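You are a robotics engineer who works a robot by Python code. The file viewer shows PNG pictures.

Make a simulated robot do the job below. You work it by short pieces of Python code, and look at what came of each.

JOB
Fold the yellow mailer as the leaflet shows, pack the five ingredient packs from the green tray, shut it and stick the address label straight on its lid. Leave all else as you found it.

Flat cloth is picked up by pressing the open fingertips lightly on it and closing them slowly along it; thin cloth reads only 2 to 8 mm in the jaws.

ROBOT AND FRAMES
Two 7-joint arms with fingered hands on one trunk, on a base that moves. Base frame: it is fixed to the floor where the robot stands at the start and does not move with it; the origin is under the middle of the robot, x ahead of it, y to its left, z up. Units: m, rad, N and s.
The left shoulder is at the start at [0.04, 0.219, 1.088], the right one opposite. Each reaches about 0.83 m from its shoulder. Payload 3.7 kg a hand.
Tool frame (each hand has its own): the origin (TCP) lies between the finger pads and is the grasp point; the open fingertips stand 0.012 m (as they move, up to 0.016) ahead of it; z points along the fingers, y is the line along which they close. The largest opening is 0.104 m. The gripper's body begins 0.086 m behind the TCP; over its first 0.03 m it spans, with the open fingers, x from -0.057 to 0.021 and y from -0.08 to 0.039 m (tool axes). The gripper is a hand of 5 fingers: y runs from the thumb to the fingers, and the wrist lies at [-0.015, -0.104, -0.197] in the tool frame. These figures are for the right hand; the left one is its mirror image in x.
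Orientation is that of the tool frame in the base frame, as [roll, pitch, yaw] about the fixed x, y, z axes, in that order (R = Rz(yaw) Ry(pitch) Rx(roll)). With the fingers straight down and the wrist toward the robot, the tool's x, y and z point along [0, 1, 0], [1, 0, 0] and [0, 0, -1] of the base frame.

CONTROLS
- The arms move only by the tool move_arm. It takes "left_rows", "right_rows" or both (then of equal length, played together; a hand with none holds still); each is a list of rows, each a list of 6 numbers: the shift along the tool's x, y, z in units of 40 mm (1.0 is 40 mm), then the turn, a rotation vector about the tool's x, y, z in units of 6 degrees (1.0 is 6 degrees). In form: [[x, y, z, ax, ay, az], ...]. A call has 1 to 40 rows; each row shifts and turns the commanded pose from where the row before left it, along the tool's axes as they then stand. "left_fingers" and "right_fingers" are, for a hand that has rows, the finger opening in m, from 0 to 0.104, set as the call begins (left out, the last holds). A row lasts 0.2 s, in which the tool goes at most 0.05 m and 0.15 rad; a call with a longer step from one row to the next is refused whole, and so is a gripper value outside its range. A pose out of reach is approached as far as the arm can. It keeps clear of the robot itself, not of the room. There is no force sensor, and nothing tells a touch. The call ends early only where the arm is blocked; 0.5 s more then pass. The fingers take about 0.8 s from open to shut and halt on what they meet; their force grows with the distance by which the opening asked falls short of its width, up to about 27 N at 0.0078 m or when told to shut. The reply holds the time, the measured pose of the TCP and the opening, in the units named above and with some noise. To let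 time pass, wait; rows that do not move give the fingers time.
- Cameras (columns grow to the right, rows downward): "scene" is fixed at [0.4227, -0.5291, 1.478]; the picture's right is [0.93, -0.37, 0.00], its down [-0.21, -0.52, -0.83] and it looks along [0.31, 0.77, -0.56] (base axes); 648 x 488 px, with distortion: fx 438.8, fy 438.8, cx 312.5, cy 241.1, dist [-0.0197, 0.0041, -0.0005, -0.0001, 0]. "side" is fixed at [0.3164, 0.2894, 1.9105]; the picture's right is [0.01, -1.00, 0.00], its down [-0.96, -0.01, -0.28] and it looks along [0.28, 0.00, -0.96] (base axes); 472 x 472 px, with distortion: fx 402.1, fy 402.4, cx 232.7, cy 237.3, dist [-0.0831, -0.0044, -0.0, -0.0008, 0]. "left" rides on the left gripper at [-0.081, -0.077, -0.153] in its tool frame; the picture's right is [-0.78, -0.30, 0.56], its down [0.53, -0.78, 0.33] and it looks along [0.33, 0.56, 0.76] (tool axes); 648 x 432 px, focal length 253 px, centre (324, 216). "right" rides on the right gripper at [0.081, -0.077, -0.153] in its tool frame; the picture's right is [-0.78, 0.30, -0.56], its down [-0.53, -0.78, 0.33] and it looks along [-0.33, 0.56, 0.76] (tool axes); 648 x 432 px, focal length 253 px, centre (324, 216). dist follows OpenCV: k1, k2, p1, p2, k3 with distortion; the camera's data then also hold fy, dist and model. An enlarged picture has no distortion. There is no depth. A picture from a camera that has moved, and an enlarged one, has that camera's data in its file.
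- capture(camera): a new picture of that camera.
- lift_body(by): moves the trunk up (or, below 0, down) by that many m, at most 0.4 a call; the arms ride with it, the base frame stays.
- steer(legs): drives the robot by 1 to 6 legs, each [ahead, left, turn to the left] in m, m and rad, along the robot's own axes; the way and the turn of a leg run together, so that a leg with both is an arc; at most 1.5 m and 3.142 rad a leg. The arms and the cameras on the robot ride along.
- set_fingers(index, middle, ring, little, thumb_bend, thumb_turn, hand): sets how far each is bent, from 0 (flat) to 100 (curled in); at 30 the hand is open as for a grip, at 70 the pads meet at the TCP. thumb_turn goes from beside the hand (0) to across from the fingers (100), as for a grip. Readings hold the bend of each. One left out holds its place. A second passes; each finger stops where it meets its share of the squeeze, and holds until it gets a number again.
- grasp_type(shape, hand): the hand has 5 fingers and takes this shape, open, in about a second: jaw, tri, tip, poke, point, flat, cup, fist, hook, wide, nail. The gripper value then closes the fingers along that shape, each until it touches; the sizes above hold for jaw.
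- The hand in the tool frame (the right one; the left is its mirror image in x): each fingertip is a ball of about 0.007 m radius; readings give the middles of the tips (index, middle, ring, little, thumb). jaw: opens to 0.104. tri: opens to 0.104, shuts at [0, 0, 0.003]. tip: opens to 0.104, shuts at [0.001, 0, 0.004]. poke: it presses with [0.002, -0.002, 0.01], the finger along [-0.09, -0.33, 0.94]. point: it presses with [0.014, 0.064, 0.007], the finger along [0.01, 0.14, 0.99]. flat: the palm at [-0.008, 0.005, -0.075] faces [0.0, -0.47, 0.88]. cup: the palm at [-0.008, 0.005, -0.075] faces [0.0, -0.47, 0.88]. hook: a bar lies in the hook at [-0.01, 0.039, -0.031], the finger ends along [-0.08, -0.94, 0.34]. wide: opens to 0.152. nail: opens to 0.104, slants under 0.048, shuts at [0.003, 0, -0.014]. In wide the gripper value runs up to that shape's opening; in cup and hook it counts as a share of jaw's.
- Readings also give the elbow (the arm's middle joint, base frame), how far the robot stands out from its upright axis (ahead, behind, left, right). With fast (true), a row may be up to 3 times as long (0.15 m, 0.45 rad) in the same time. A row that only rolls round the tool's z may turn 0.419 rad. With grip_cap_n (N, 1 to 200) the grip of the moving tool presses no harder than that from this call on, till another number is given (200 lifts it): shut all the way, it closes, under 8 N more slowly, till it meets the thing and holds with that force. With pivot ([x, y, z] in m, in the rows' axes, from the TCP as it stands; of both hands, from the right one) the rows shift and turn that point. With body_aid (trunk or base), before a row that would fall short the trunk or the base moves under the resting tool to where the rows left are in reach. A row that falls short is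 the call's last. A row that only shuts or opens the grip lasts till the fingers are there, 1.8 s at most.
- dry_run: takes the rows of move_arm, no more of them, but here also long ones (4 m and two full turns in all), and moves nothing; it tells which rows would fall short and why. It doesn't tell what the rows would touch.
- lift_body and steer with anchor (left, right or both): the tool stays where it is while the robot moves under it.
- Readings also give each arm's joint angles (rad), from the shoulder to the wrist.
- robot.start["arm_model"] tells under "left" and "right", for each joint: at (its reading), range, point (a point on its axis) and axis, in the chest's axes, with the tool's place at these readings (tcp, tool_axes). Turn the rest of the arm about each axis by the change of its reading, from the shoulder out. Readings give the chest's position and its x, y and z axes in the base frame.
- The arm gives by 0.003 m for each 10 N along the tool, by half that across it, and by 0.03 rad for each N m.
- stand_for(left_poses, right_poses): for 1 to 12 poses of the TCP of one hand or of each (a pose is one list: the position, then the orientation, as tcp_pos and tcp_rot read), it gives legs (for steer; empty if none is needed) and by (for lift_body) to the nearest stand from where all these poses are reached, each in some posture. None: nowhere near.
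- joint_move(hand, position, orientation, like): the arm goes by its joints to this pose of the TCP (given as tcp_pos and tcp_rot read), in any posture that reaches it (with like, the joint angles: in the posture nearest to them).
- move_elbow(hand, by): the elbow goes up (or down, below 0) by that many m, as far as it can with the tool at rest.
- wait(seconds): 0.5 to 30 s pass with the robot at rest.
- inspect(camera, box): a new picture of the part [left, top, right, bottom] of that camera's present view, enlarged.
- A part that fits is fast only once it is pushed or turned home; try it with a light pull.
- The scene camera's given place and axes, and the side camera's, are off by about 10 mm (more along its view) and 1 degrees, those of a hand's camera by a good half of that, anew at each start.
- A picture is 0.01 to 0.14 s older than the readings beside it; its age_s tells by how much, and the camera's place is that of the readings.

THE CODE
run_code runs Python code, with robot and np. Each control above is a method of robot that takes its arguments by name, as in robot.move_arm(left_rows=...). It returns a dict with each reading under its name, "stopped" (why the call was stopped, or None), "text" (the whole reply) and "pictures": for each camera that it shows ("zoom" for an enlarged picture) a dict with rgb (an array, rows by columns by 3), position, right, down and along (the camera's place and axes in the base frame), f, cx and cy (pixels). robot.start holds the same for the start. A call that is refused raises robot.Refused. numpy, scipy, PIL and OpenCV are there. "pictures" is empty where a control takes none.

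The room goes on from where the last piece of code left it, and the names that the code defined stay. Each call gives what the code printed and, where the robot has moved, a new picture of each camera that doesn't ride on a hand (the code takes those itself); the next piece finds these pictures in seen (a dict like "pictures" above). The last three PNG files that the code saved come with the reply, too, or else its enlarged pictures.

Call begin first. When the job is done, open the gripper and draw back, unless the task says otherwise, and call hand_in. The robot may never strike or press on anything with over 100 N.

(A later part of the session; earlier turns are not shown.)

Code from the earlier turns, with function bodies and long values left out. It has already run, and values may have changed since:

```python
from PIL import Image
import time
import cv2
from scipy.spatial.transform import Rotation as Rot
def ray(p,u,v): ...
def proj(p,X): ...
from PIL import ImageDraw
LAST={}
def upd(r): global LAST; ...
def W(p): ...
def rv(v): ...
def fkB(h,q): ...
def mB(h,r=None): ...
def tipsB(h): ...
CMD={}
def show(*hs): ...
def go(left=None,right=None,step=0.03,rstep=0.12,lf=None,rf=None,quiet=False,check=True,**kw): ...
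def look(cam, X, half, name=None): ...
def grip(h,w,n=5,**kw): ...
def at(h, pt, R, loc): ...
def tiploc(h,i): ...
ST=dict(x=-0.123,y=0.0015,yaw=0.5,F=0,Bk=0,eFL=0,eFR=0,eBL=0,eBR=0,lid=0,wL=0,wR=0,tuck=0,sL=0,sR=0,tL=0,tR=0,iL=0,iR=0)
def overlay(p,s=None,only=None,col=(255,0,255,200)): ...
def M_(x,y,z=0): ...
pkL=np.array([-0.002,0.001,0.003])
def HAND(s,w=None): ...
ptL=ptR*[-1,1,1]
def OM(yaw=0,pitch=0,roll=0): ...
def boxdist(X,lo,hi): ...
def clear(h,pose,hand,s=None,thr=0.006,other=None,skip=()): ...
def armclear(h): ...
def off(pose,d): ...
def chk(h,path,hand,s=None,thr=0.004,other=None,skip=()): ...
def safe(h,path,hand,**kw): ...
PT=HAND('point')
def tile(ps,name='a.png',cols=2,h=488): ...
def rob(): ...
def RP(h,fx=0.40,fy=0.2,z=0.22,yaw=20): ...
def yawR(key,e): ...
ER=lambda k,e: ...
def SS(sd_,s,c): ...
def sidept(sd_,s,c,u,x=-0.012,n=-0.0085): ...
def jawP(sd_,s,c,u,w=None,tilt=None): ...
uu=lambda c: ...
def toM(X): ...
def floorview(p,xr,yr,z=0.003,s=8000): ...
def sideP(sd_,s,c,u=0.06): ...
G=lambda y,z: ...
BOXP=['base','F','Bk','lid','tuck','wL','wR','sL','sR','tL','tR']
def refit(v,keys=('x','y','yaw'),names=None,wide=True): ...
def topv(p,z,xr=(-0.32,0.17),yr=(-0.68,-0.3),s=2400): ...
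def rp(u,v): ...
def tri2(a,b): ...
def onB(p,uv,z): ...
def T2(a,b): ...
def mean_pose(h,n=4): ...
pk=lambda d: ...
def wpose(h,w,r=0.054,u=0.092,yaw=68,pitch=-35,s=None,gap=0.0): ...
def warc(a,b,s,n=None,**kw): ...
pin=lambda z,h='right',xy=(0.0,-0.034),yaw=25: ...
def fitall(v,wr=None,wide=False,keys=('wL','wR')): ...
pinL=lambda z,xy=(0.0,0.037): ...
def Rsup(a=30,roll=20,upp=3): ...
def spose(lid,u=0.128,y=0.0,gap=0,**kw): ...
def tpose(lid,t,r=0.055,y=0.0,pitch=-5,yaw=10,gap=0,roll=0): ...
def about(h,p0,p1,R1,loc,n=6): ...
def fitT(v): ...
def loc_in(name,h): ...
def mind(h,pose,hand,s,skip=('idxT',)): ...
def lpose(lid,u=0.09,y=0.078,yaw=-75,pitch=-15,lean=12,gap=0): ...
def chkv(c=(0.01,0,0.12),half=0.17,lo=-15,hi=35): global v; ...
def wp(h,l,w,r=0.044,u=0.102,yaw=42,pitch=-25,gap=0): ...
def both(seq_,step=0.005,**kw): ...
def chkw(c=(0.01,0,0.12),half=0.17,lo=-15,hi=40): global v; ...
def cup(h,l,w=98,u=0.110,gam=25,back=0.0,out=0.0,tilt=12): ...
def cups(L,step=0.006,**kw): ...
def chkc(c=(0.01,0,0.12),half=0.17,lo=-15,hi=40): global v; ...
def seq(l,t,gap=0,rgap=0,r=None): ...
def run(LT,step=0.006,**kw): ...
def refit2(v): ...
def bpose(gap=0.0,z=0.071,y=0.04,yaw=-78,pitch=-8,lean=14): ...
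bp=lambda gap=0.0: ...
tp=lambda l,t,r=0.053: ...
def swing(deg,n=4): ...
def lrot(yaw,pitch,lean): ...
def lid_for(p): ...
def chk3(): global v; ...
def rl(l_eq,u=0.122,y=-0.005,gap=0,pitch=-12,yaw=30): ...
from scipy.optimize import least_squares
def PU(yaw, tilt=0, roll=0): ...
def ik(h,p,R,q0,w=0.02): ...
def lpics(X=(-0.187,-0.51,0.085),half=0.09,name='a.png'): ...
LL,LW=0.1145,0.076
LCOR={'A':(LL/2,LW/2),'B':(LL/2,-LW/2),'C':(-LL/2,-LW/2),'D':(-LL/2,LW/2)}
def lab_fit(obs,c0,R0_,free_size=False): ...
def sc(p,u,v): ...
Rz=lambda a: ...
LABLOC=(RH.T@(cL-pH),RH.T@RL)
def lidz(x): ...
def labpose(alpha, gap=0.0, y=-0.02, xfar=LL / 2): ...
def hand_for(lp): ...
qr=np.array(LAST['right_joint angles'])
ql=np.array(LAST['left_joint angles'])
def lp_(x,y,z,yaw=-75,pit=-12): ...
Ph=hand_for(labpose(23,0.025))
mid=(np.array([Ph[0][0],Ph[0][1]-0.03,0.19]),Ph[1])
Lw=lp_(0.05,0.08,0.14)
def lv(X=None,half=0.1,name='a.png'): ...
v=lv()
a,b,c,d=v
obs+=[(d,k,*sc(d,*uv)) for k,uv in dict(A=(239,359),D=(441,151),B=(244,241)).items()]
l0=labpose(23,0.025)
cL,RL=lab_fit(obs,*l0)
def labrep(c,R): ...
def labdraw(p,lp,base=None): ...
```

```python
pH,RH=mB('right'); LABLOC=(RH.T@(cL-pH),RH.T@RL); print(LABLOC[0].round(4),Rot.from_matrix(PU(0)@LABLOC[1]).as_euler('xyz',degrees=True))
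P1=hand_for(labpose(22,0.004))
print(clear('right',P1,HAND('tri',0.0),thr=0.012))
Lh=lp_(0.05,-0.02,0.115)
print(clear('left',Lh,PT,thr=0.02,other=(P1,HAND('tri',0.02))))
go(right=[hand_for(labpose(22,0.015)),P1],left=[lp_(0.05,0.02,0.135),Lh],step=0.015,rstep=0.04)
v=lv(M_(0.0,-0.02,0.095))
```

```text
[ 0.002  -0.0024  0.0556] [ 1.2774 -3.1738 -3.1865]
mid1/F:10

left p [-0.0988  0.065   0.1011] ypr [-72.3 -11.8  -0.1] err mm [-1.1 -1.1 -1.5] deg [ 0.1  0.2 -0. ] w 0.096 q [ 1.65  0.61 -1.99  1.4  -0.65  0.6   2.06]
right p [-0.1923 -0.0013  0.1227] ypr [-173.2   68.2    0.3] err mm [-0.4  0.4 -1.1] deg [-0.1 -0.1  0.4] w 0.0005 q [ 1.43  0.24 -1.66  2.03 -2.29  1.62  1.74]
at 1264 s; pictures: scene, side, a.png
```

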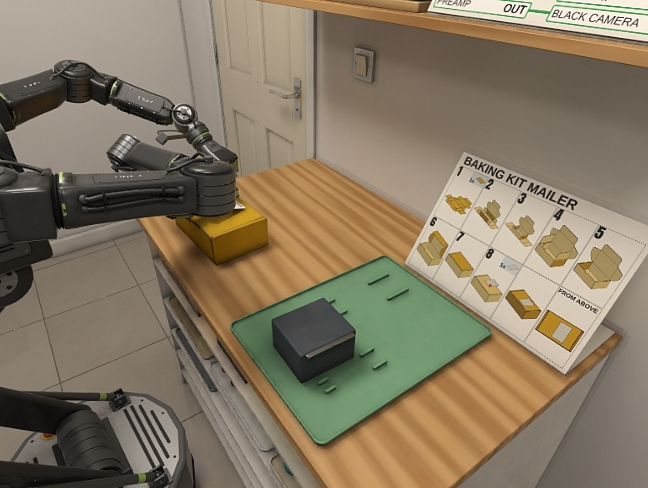

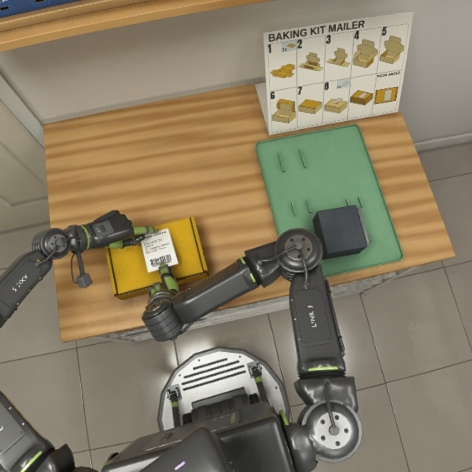

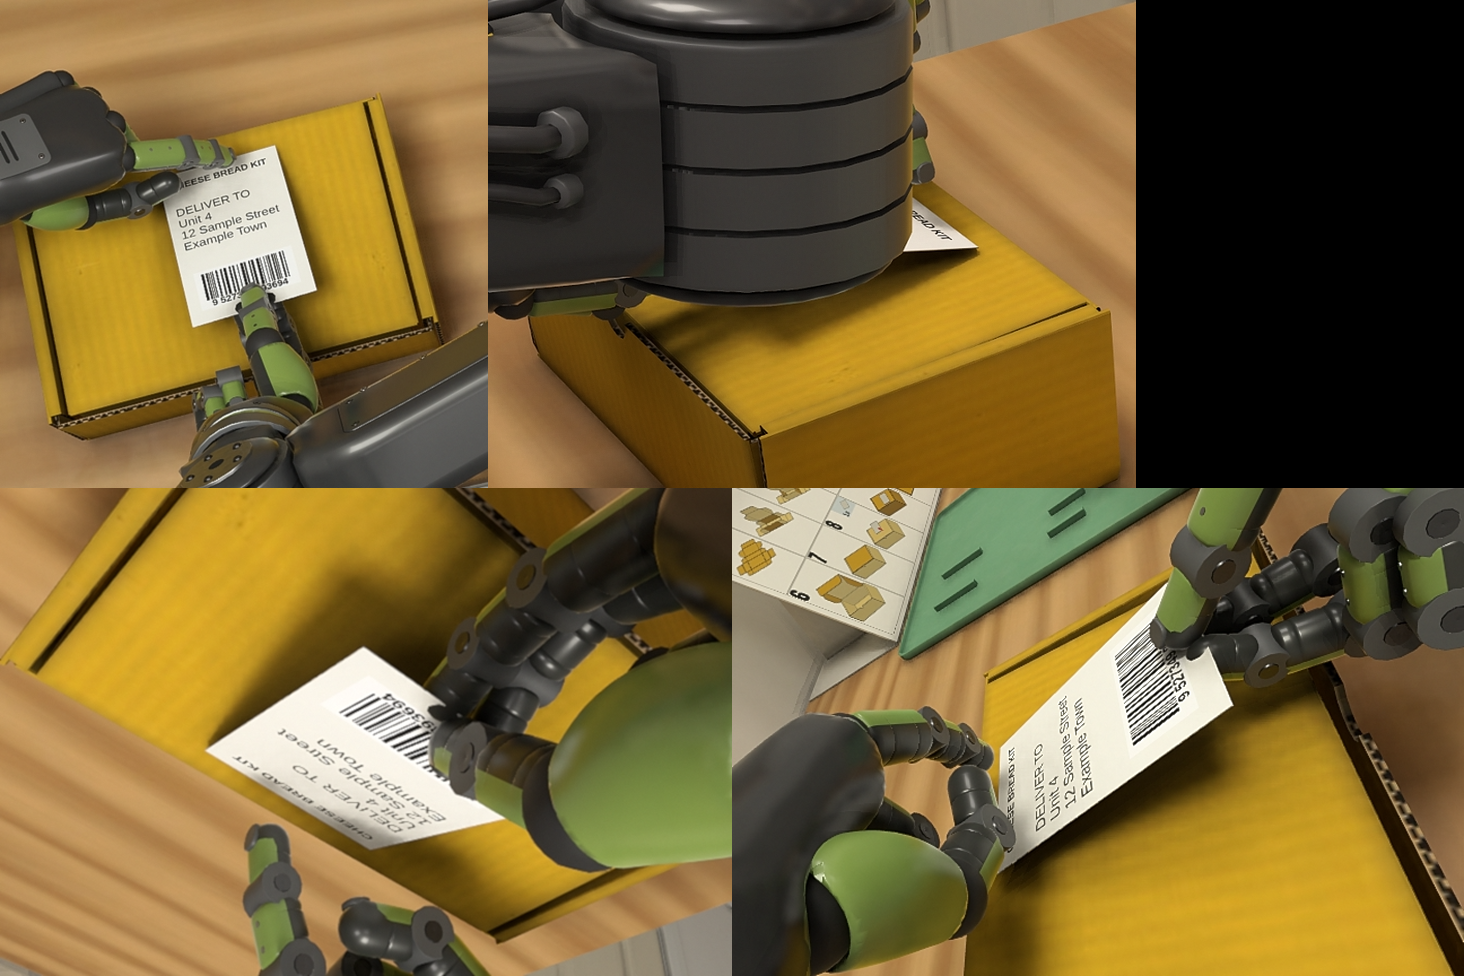

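```python
a,b,c,d=v
obs=[(a,k,*sc(a,*uv)) for k,uv in dict(B=(275,146),C=(316,291),D=(194,327)).items()]
obs+=[(b,'B',*sc(b,490,248))]
obs+=[(c,k,*sc(c,*uv)) for k,uv in dict(B=(206,261),C=(363,159),A=(371,362)).items()]
obs+=[(d,k,*sc(d,*uv)) for k,uv in dict(D=(502,219),B=(269,260)).items()]
cL,RL=lab_fit(obs,*labpose(22,0.004)); labrep(cL,RL)
pH,RH=CMD['right']; L2=(RH.T@(cL-pH),RH.T@RL); print(L2[0].round(4),Rot.from_matrix(PU(0)@L2[1]).as_euler('xyz',degrees=True))
print([toM(t).round(4) for t in tipsB('right')]); print([toM(t).round(4) for t in tipsB('left')])
print([(RL.T@(t-cL)).round(4) for t in tipsB('right')])
tile([{'rgb':labdraw(p,(cL,RL),overlay(p,only=['lid','F']))} for p in v],'a.png')
```

```text
res mm [1.6 0.6 1.7 0.6 0.7 0.9 1.7 1.4 1.5] size 0.1145 0.076
centre M [ 0.004  -0.0149  0.1043] rpy in M [ 3.93 17.64  3.6 ]
{'A': array([0.0568, 0.0264, 0.0066]), 'B': array([ 0.06  , -0.0494,  0.0014]), 'C': array([-0.0489, -0.0562,  0.0423]), 'D': array([-0.0521,  0.0195,  0.0475])}
[-0.003  -0.002   0.0571] [ 3.8596 -4.2721  0.2299]
[array([-0.0494, -0.0273,  0.1168]), array([-0.0493, -0.0116,  0.1179]), array([-0.1102,  0.001 ,  0.1506]), array([-0.1153,  0.0123,  0.1529]), array([-0.0457, -0.0204,  0.1281])]
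[array([ 0.0488, -0.022 ,  0.1134]), array([0.0518, 0.0616, 0.1573]), array([0.0658, 0.0677, 0.1609]), array([0.0764, 0.0727, 0.1655]), array([0.0358, 0.0126, 0.1331])]
[array([-0.0552, -0.0093, -0.0039]), array([-0.0545,  0.0064, -0.0036]), array([-0.1217,  0.0237,  0.0083]), array([-0.1266,  0.0353,  0.0083]), array([-0.0547, -0.0019,  0.0077])]
at 1264 s; pictures: a.png
```

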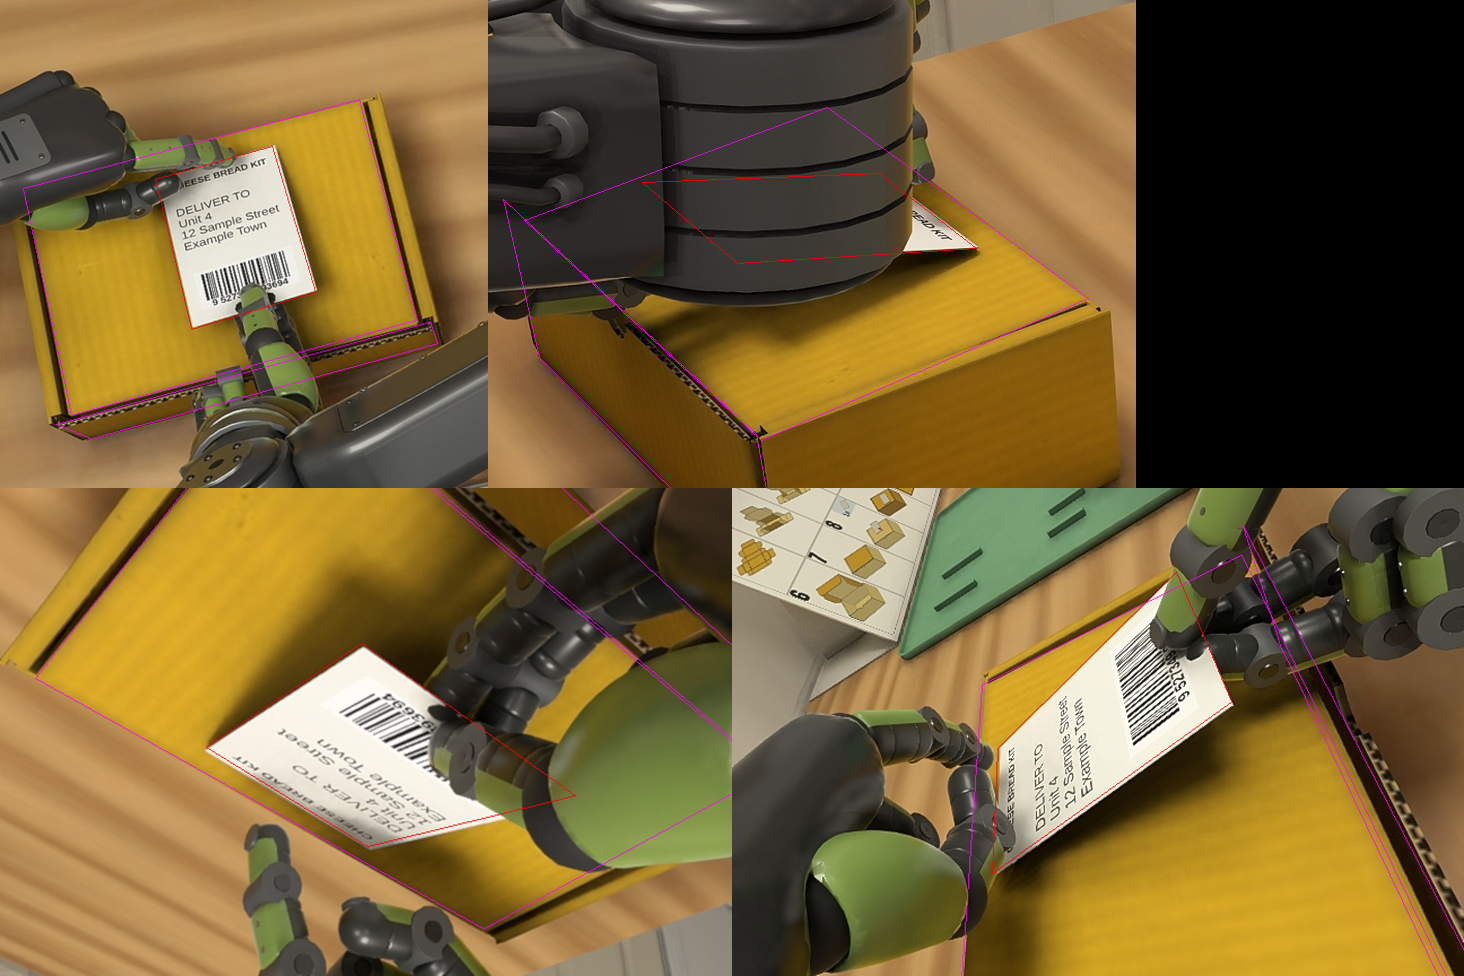

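```python
def lab_edges(p,lp,rng=0.005):
    rgb=p['rgb'].astype(np.float32); bl=cv2.GaussianBlur(rgb[...,2],(0,0),0.8); out=[]
    H,Wd=bl.shape; zc=(W(lp[0])-p['position'])@p['along']; n=int(max(4,rng*p['f']/zc))
    for e in ('AB','BC','CD','DA'):
        a_,b_=np.array([*LCOR[e[0]],0]),np.array([*LCOR[e[1]],0])
        ts=np.linspace(0.04,0.96,30); X=lp[0]+(a_+(b_-a_)*ts[:,None])@lp[1].T; uv=proj(p,W(X)); cen=proj(p,W(lp[0]))[0]
        t=uv[-1]-uv[0]; t/=np.linalg.norm(t); nn=np.array([t[1],-t[0]]); nn*=np.sign(nn@(uv[15]-cen))
        for q in uv:
            s=np.arange(-n-4,n+4.01,0.5); P=(q+s[:,None]*nn).astype(np.float32)
            if P.min()<1 or P[:,0].max()>Wd-2 or P[:,1].max()>H-2: continue
            pr=cv2.remap(bl,P[None,:,0],P[None,:,1],cv2.INTER_LINEAR)[0]; col=cv2.remap(rgb,P[None,:,0],P[None,:,1],cv2.INTER_LINEAR)[0]
            ok=[i for i in range(8,len(s)-8) if pr[i-6]>120 and col[i+7,2]<0.5*col[i+7,0] and col[i+7,0]>col[i+7,1] and pr[i+7]<0.5*pr[i-6] and (pr[i]-(pr[i-6]+pr[i+7])/2)*(pr[i+1]-(pr[i-6]+pr[i+7])/2)<=0]
            if not ok: continue
            i=ok[-1]; m=(pr[i-6]+pr[i+7])/2; si=s[i]+0.5*(pr[i]-m)/(pr[i]-pr[i+1]+1e-6)
            out.append((e,*ray(p,*(q+si*nn))))
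    return out
def lab_auto(ps,lp,flat=False,prior=0.3,verbose=True):
    lp0=lp
    for rng in (0.007,0.003):
        E=[x for p in ps for x in lab_edges(p,lp,rng)]
        def pose(x):
            if flat: return lp0[0]+lp0[1]@[x[0],x[1],0],lp0[1]@rv([0,0,x[5]])
            return lp0[0]+x[:3],rv(x[3:])@lp0[1]
        def f(x):
            c,R=pose(x); K={k:W(c+R@[*u,0]) for k,u in LCOR.items()}; r=[]
            for e,o,d in E:
                n=np.cross(K[e[1]]-K[e[0]],d); r.append((K[e[0]]-o)@n/np.linalg.norm(n)*1000)
            return np.r_[r,prior*x[:3]*300,prior*x[3:]*20]
        r=least_squares(f,np.zeros(6),loss='soft_l1',f_scale=0.5,x_scale=[0.001]*3+[0.02]*3); lp=pose(r.x)
    if verbose: print(len(E),'pts rms',np.sqrt(np.mean(r.fun[:-6]**2)).round(2),{e:sum(x[0]==e for x in E) for e in ('AB','BC','CD','DA')})
    return lp
t0=time.time() if 'time' in globals() else 0
l=lab_auto(v,(cL,RL)); labrep(*l)
for p in v:
    print(p['cam']); labrep(*lab_auto([p],l,flat=True))
```

```text
261 pts rms 0.78 {'AB': 63, 'BC': 98, 'CD': 32, 'DA': 68}
centre M [ 0.0045 -0.0149  0.1045] rpy in M [ 3.88 17.39  3.65]
{'A': array([0.0574, 0.0265, 0.0069]), 'B': array([ 0.0607, -0.0493,  0.0018]), 'C': array([-0.0484, -0.0563,  0.0422]), 'D': array([-0.0517,  0.0195,  0.0473])}
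side
81 pts rms 0.26 {'AB': 9, 'BC': 30, 'CD': 17, 'DA': 25}
centre M [ 0.0048 -0.0159  0.1043] rpy in M [ 3.74 17.42  3.17]
{'A': array([0.058 , 0.025 , 0.0066]), 'B': array([ 0.0607, -0.0508,  0.0017]), 'C': array([-0.0484, -0.0569,  0.0422]), 'D': array([-0.0511,  0.0189,  0.047 ])}
scene
28 pts rms 0.08 {'AB': 19, 'BC': 9, 'CD': 0, 'DA': 0}
centre M [ 0.0046 -0.0146  0.1044] rpy in M [ 3.96 17.37  3.93]
{'A': array([0.0573, 0.027 , 0.0069]), 'B': array([ 0.0609, -0.0487,  0.0017]), 'C': array([-0.0481, -0.0562,  0.0421]), 'D': array([-0.0517,  0.0195,  0.0473])}
right
80 pts rms 0.43 {'AB': 23, 'BC': 30, 'CD': 8, 'DA': 19}
centre M [ 0.0049 -0.0143  0.1044] rpy in M [ 3.81 17.4   3.41]
{'A': array([0.0579, 0.0269, 0.0067]), 'B': array([ 0.0609, -0.0489,  0.0017]), 'C': array([-0.0481, -0.0554,  0.0422]), 'D': array([-0.0511,  0.0204,  0.0471])}
left
69 pts rms 0.45 {'AB': 11, 'BC': 28, 'CD': 6, 'DA': 24}
centre M [ 0.0029 -0.0139  0.105 ] rpy in M [ 3.79 17.4   3.36]
{'A': array([0.056 , 0.0272, 0.0074]), 'B': array([ 0.0589, -0.0486,  0.0025]), 'C': array([-0.0501, -0.055 ,  0.0429]), 'D': array([-0.0531,  0.0208,  0.0479])}
at 1264 s; pictures: none, as the robot has not moved
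```

```python
def setloc(l):
    global LABLOC
    pH,RH=CMD['right']; LABLOC=(RH.T@(l[0]-pH),RH.T@l[1]); print('in hand',LABLOC[0].round(4),Rot.from_matrix(PU(0)@LABLOC[1]).as_euler('xyz',degrees=True).round(1))
setloc(l)
tgt=labpose(21,0.0012); P2=hand_for(tgt)
print(clear('right',P2,HAND('tri',0.0),thr=0.012))
Lh=lp_(0.0525,-0.02,0.104)
go(right=P2,left=Lh,step=0.004,rstep=0.025)
v=lv(M_(0.0,-0.02,0.095)); l=lab_auto(v,tgt); labrep(*l); setloc(l)
print([(l[1].T@(t-l[0])).round(4) for t in tipsB('right')[[0,1,4]]])
```

```text
in hand [-0.003  -0.0023  0.0576] [ 3.8 -4.5  0.3]
mid1/F:8
left p [-0.0957  0.0658  0.0901] ypr [-72.3 -12.   -0.2] err mm [-0.4 -0.5 -1.5] deg [-0.   0.2 -0.1] w 0.096 q [ 1.62  0.6  -1.98  1.37 -0.64  0.6   2.03]
right p [-0.1941 -0.0019  0.1216] ypr [-167.6   67.4    9.3] err mm [-0.3  1.4  0.2] deg [0.2 0.1 0.1] w 0.0005 q [ 1.43  0.19 -1.67  1.98 -2.26  1.68  1.76]
275 pts rms 0.52 {'AB': 73, 'BC': 107, 'CD': 24, 'DA': 71}
centre M [ 0.0028 -0.0211  0.1021] rpy in M [-0.39 18.67 -0.45]
{'A': array([0.0572, 0.0164, 0.0006]), 'B': array([ 0.0568, -0.0596,  0.0011]), 'C': array([-0.0516, -0.0587,  0.044 ]), 'D': array([-0.0512,  0.0173,  0.0435])}
in hand [-0.0018 -0.0028  0.0575] [ 3.6 -3.5 -0.1]
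[array([-0.0559, -0.0074, -0.0042]), array([-0.0553,  0.0083, -0.0037]), array([-0.0556, -0.0001,  0.0075])]
at 1265 s; pictures: scene, side, a.png
```

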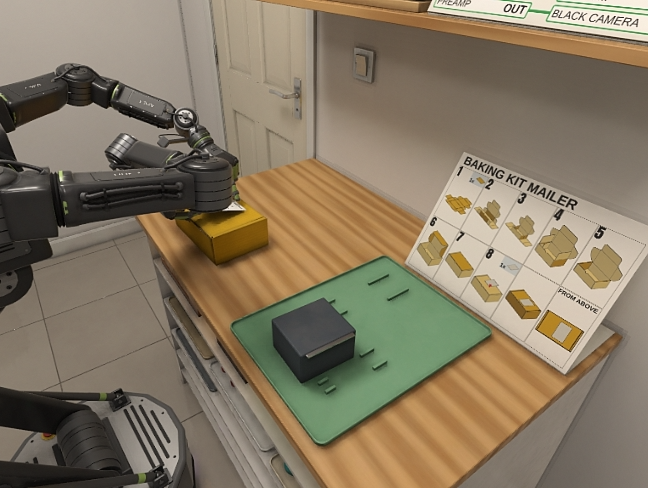

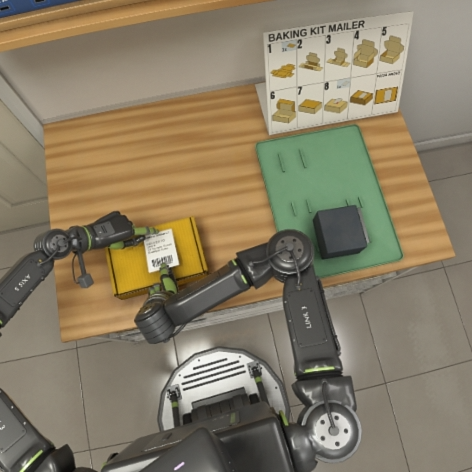

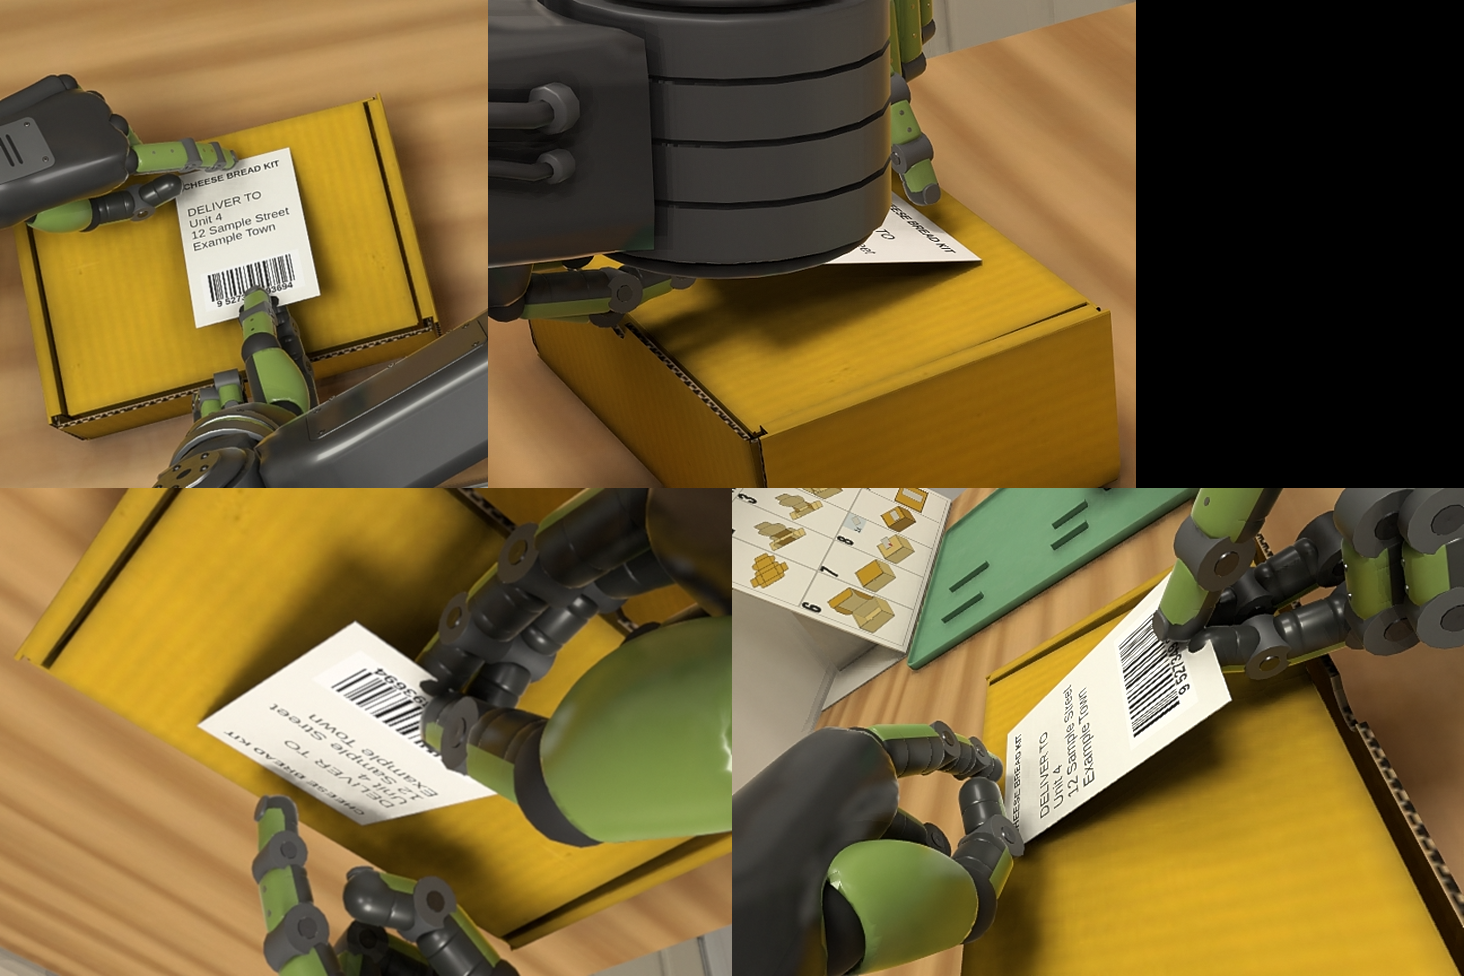

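```python
go(left=[lp_(0.0525,-0.0205,0.096),lp_(0.0525,-0.0205,0.0905)],step=0.003)
v=lv(M_(0.0,-0.02,0.095)); l=lab_auto(v,l); labrep(*l); setloc(l)
print([(l[1].T@(t-l[0])).round(4) for t in tipsB('right')[[0,1,4]]]); print('left tip',toM(tipsB('left')[0]).round(4),(l[1].T@(tipsB('left')[0]-l[0])).round(4),tiploc('left',0))
```

```text
left p [-0.0953  0.0659  0.0789] ypr [-72.3 -12.   -0.2] err mm [-0.1  0.2  0.8] deg [-0.   0.2 -0.1] w 0.096 q [ 1.59  0.59 -1.97  1.36 -0.64  0.59  2.01]
255 pts rms 0.58 {'AB': 50, 'BC': 108, 'CD': 30, 'DA': 67}
centre M [ 0.0025 -0.021   0.1005] rpy in M [-0.37 18.81 -0.43]
{'A': array([ 0.0569,  0.0166, -0.0011]), 'B': array([ 0.0564, -0.0594, -0.0006]), 'C': array([-0.0519, -0.0586,  0.0425]), 'D': array([-0.0515,  0.0174,  0.042 ])}
in hand [-0.0021 -0.0012  0.0578] [ 3.6 -3.4 -0.1]
[array([-0.0549, -0.0094, -0.0022]), array([-0.0551,  0.0074, -0.0021]), array([-0.0562, -0.0002,  0.0089])]
left tip [ 0.0523 -0.0213  0.0914] [0.0501 0.     0.0074] [-0.0143  0.0629  0.0006]
at 1267 s; pictures: scene, side, a.png
```

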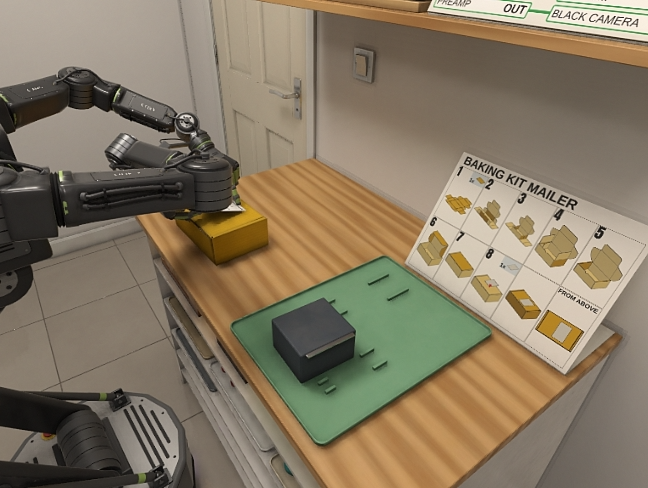

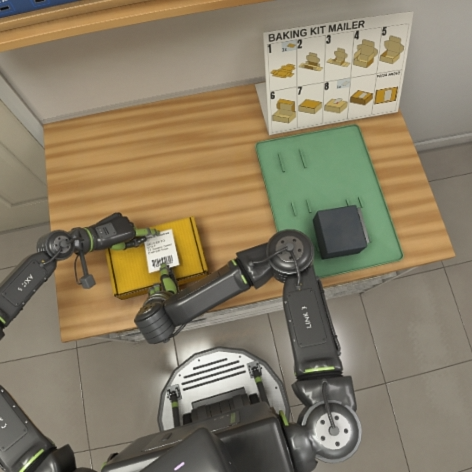

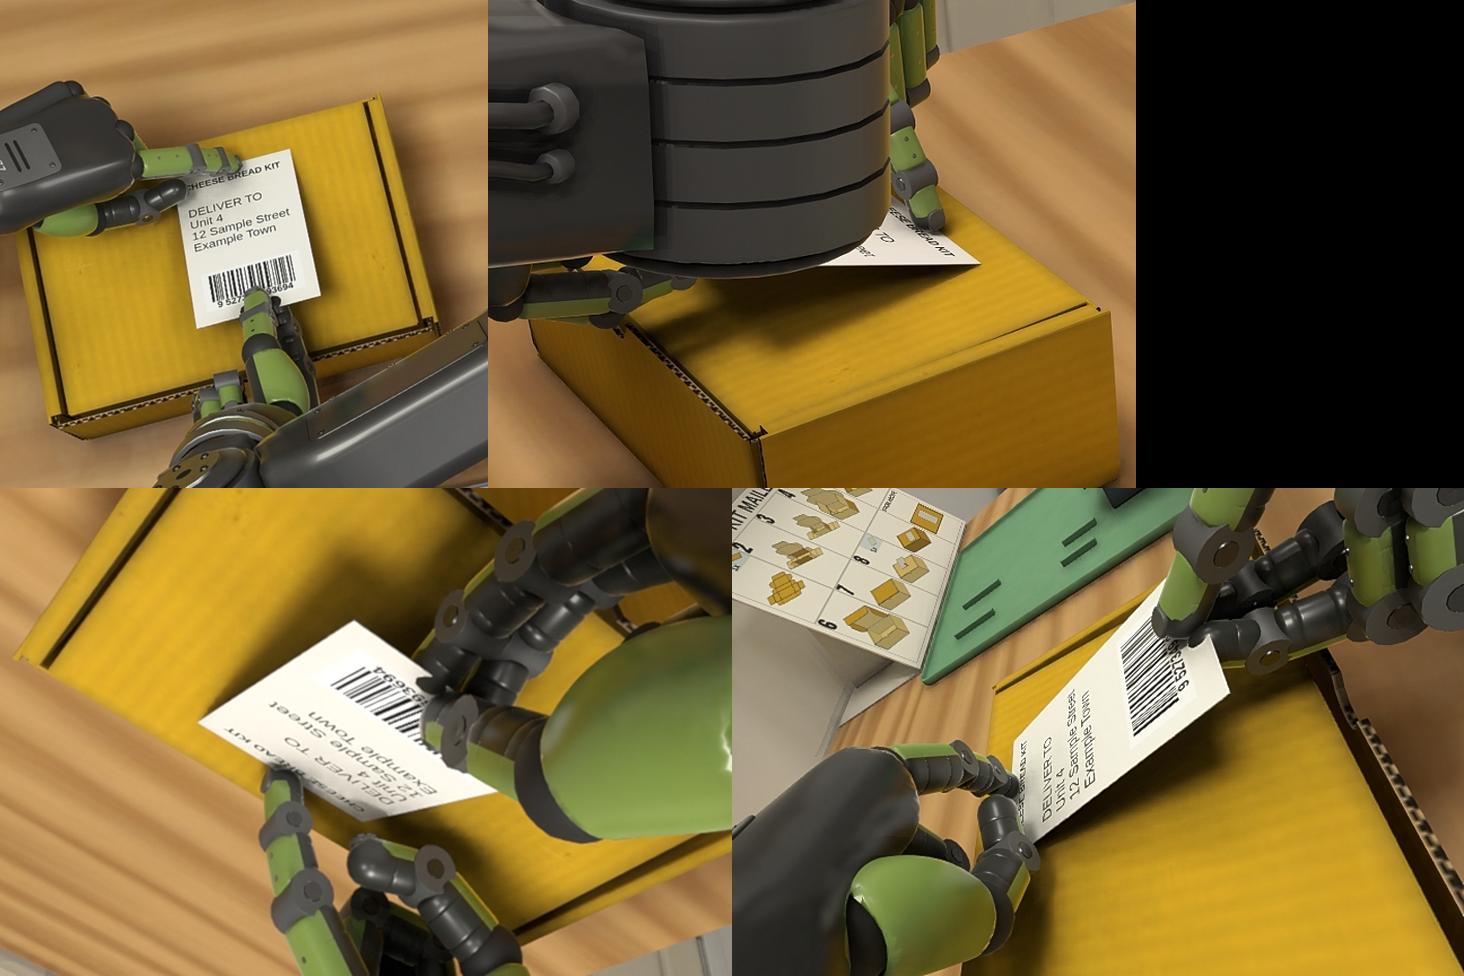

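```python
go(left=lp_(0.0525,-0.0205,0.089),step=0.003,quiet=True)
grip('right',0.010,5)
v=lv(M_(0.0,-0.02,0.095)); l=lab_auto(v,l); labrep(*l); show()
print([(l[1].T@(t-l[0])).round(4) for t in tipsB('right')[[0,1,4]]]); print('left tip',toM(tipsB('left')[0]).round(4),(l[1].T@(tipsB('left')[0]-l[0])).round(4),tiploc('left',0))
```

```text
245 pts rms 0.71 {'AB': 45, 'BC': 106, 'CD': 35, 'DA': 59}
centre M [ 0.0012 -0.0207  0.0991] rpy in M [-0.02 16.68 -0.13]
{'A': array([ 0.0561,  0.0171, -0.0002]), 'B': array([ 0.0559, -0.0589, -0.0002]), 'C': array([-0.0538, -0.0586,  0.0389]), 'D': array([-0.0536,  0.0174,  0.0389])}
left p [-0.0945  0.0665  0.0772] ypr [-72.2 -12.1  -0.2] err mm [0.7 0.8 0.6] deg [-0.1  0.2  0. ] w 0.0 q [ 1.58  0.59 -1.97  1.35 -0.64  0.59  2.  ]
right p [-0.1932 -0.0041  0.1205] ypr [-167.7   67.5    9.2] err mm [ 0.6 -0.8 -0.9] deg [0.2 0.  0.2] w 0.0101 q [ 1.43  0.19 -1.67  1.98 -2.26  1.68  1.76]
[array([-0.0532, -0.0108, -0.0051]), array([-0.0529,  0.0035, -0.0079]), array([-0.0535, -0.0022,  0.0171])]
left tip [ 0.0533 -0.0203  0.0909] [0.0523 0.0006 0.0071] [-0.0142  0.0627 -0.0005]
at 1269 s; pictures: scene, side, a.png
```

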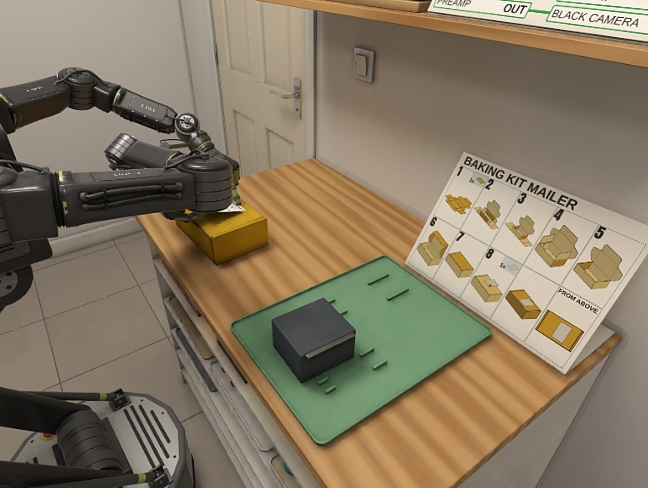

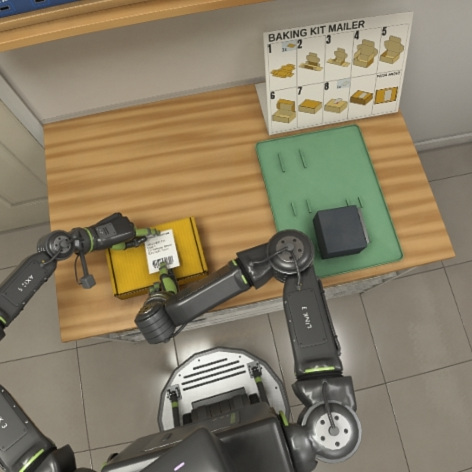

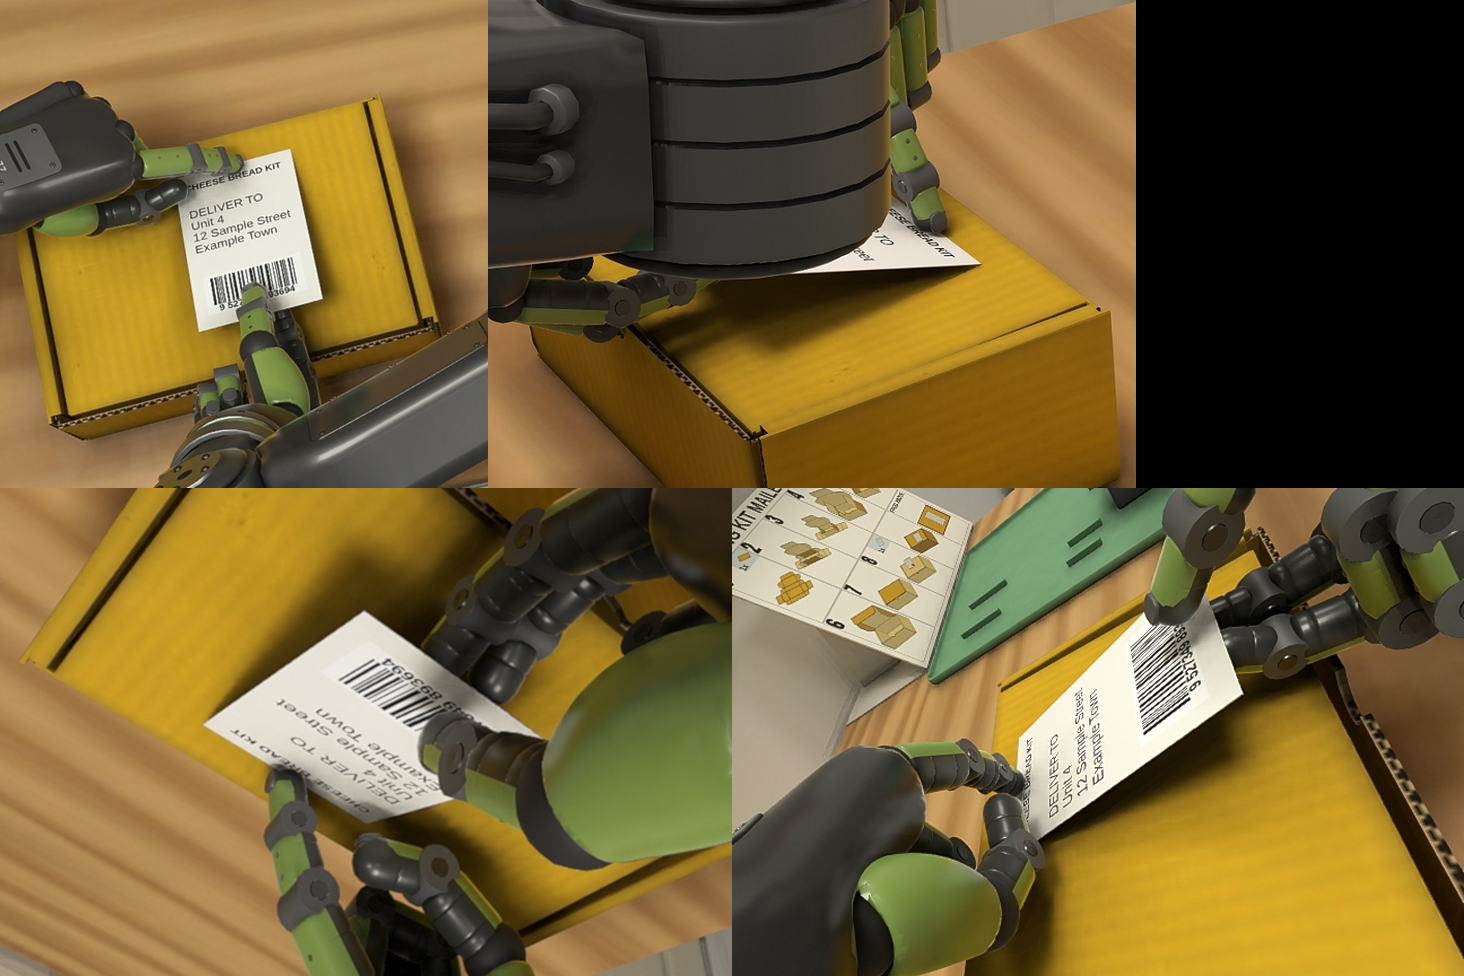

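```python
P=CMD['right']; H1=HAND('tri',0.010)
path=[off(P,[-0.006,0,0.001]),off(P,[-0.014,0,0.0025]),off(P,[-0.028,0,0.006]),off(P,[-0.05,0,0.015])]
for q_ in path: print(clear('right',q_,H1,thr=0.01))
go(right=path,left=[lp_(0.0525,-0.0205,0.089),lp_(0.0525,-0.0205,0.0885),lp_(0.052,-0.0205,0.088),lp_(0.052,-0.0205,0.088)],step=0.004)
v=lv(M_(0.0,-0.02,0.085)); l=lab_auto(v,labpose(0,0.0)); labrep(*l)
print('left tip',toM(tipsB('left')[0]).round(4),(l[1].T@(tipsB('left')[0]-l[0])).round(4),tiploc('left',0))
```

```text
mid1/F:7
mid2/F:10


left p [-0.0951  0.0659  0.0765] ypr [-72.2 -12.2   0.2] err mm [0.6 0.1 0.9] deg [-0.1 -0.2  0.1] w 0.0958 q [ 1.6   0.6  -1.97  1.36 -0.64  0.59  2.01]
right p [-0.2449 -0.0051  0.1352] ypr [-167.6   67.4    9.4] err mm [-1.2  0.7 -1.2] deg [0.1 0.1 0.1] w 0.008 q [ 1.5   0.15 -1.68  2.14 -2.17  1.77  1.94]
379 pts rms 0.79 {'AB': 46, 'BC': 120, 'CD': 120, 'DA': 93}
centre M [-0.0018 -0.0203  0.0815] rpy in M [ 0.2  -1.59 -0.11]
{'A': array([0.0555, 0.0176, 0.0004]), 'B': array([ 0.0553, -0.0584,  0.0001]), 'C': array([-0.0591, -0.0581,  0.0035]), 'D': array([-0.059 ,  0.0179,  0.0037])}
left tip [ 0.0521 -0.0193  0.0902] [0.0542 0.0011 0.0073] [-0.0142  0.0611 -0.0009]
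at 1272 s; pictures: scene, side, a.png
```

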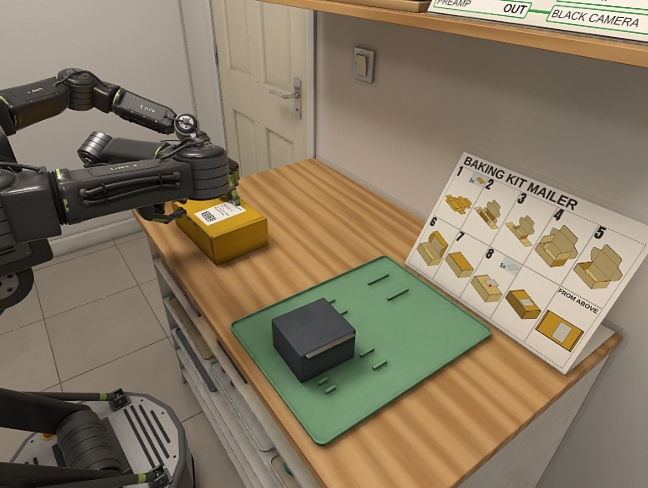

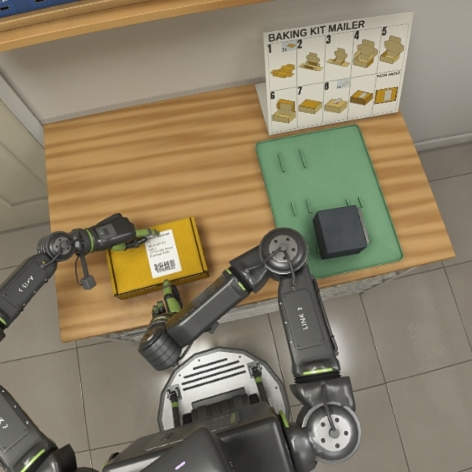

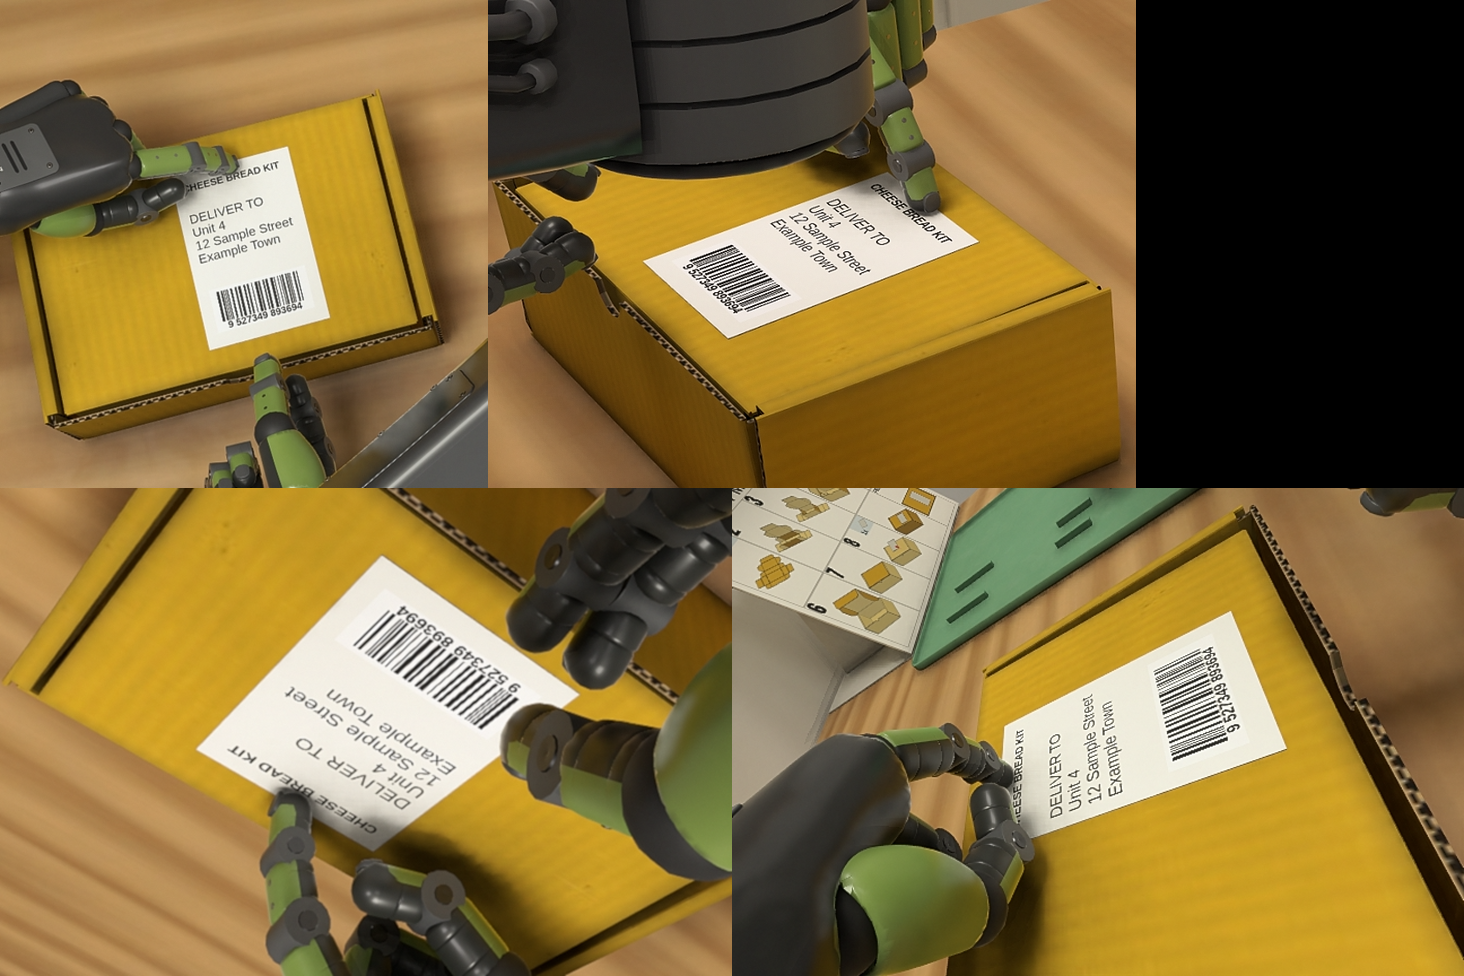

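```python
P=CMD['right']
go(right=[off(P,[0,-0.03,0.04]),(np.array([-0.2,-0.2,0.2]),PU(25,20))],step=0.025)
def zl(x): return 0.0815+(x+0.002)*0.028
def lstat(t=''):
    p=mB('left')[0]; print(t,'tip',toM(tipsB('left')[0]).round(4),'arm give mm',((p-CMD['left'][0])*1000).round(1),'tiploc',(tiploc('left',0)*1000).round(1))
go(left=[lp_(0.052,-0.0205,0.1),lp_(-0.002,-0.02,0.1),lp_(-0.002,-0.02,zl(0)+0.009)],step=0.01,quiet=True); lstat('above')
for d_ in (0.0,0.002,0.004,0.006):
    go(left=lp_(-0.002,-0.02,zl(0)+0.007-d_),step=0.002,quiet=True); upd(robot.wait(seconds=0.5)); lstat(d_)
v=lv(M_(0.0,-0.02,0.085)); l=lab_auto(v,l); labrep(*l)
```

```text
right p [-0.2004 -0.1984  0.1986] ypr [-154.7   70.4   -0.2] err mm [-0.4  1.6 -1.4] deg [ 0.2 -0.3  0.4] w 0.008 q [ 1.63  1.19 -1.58  2.45 -1.99  1.22  0.96]
above tip [-0.0002 -0.0203  0.0905] arm give mm [ 0.3  0.4 -1.2] tiploc [-12.7  63.3  -0.6]
0.0 tip [-0.0017 -0.0207  0.0889] arm give mm [-0.2 -0.5 -0.5] tiploc [-13.5  62.5  -0.5]
0.002 tip [-0.0023 -0.0222  0.0869] arm give mm [ 0.1 -1.  -1. ] tiploc [-14.6  63.3  -0.4]
0.004 tip [-0.0029 -0.0216  0.0879] arm give mm [-0.9 -1.2  2. ] tiploc [-13.8  62.7  -0.2]
0.006 tip [-0.0015 -0.0204  0.0876] arm give mm [-0.5  0.5  2.3] tiploc [-13.2  63.8  -1.1]
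253 pts rms 0.41 {'AB': 91, 'BC': 63, 'CD': 60, 'DA': 39}
centre M [-0.0014 -0.0206  0.0816] rpy in M [ 0.7  -2.07 -0.18]
{'A': array([0.0559, 0.0172, 0.0013]), 'B': array([ 0.0557, -0.0588,  0.0004]), 'C': array([-0.0587, -0.0584,  0.0027]), 'D': array([-0.0585,  0.0176,  0.0037])}
at 1283 s; pictures: scene, side, a.png
```

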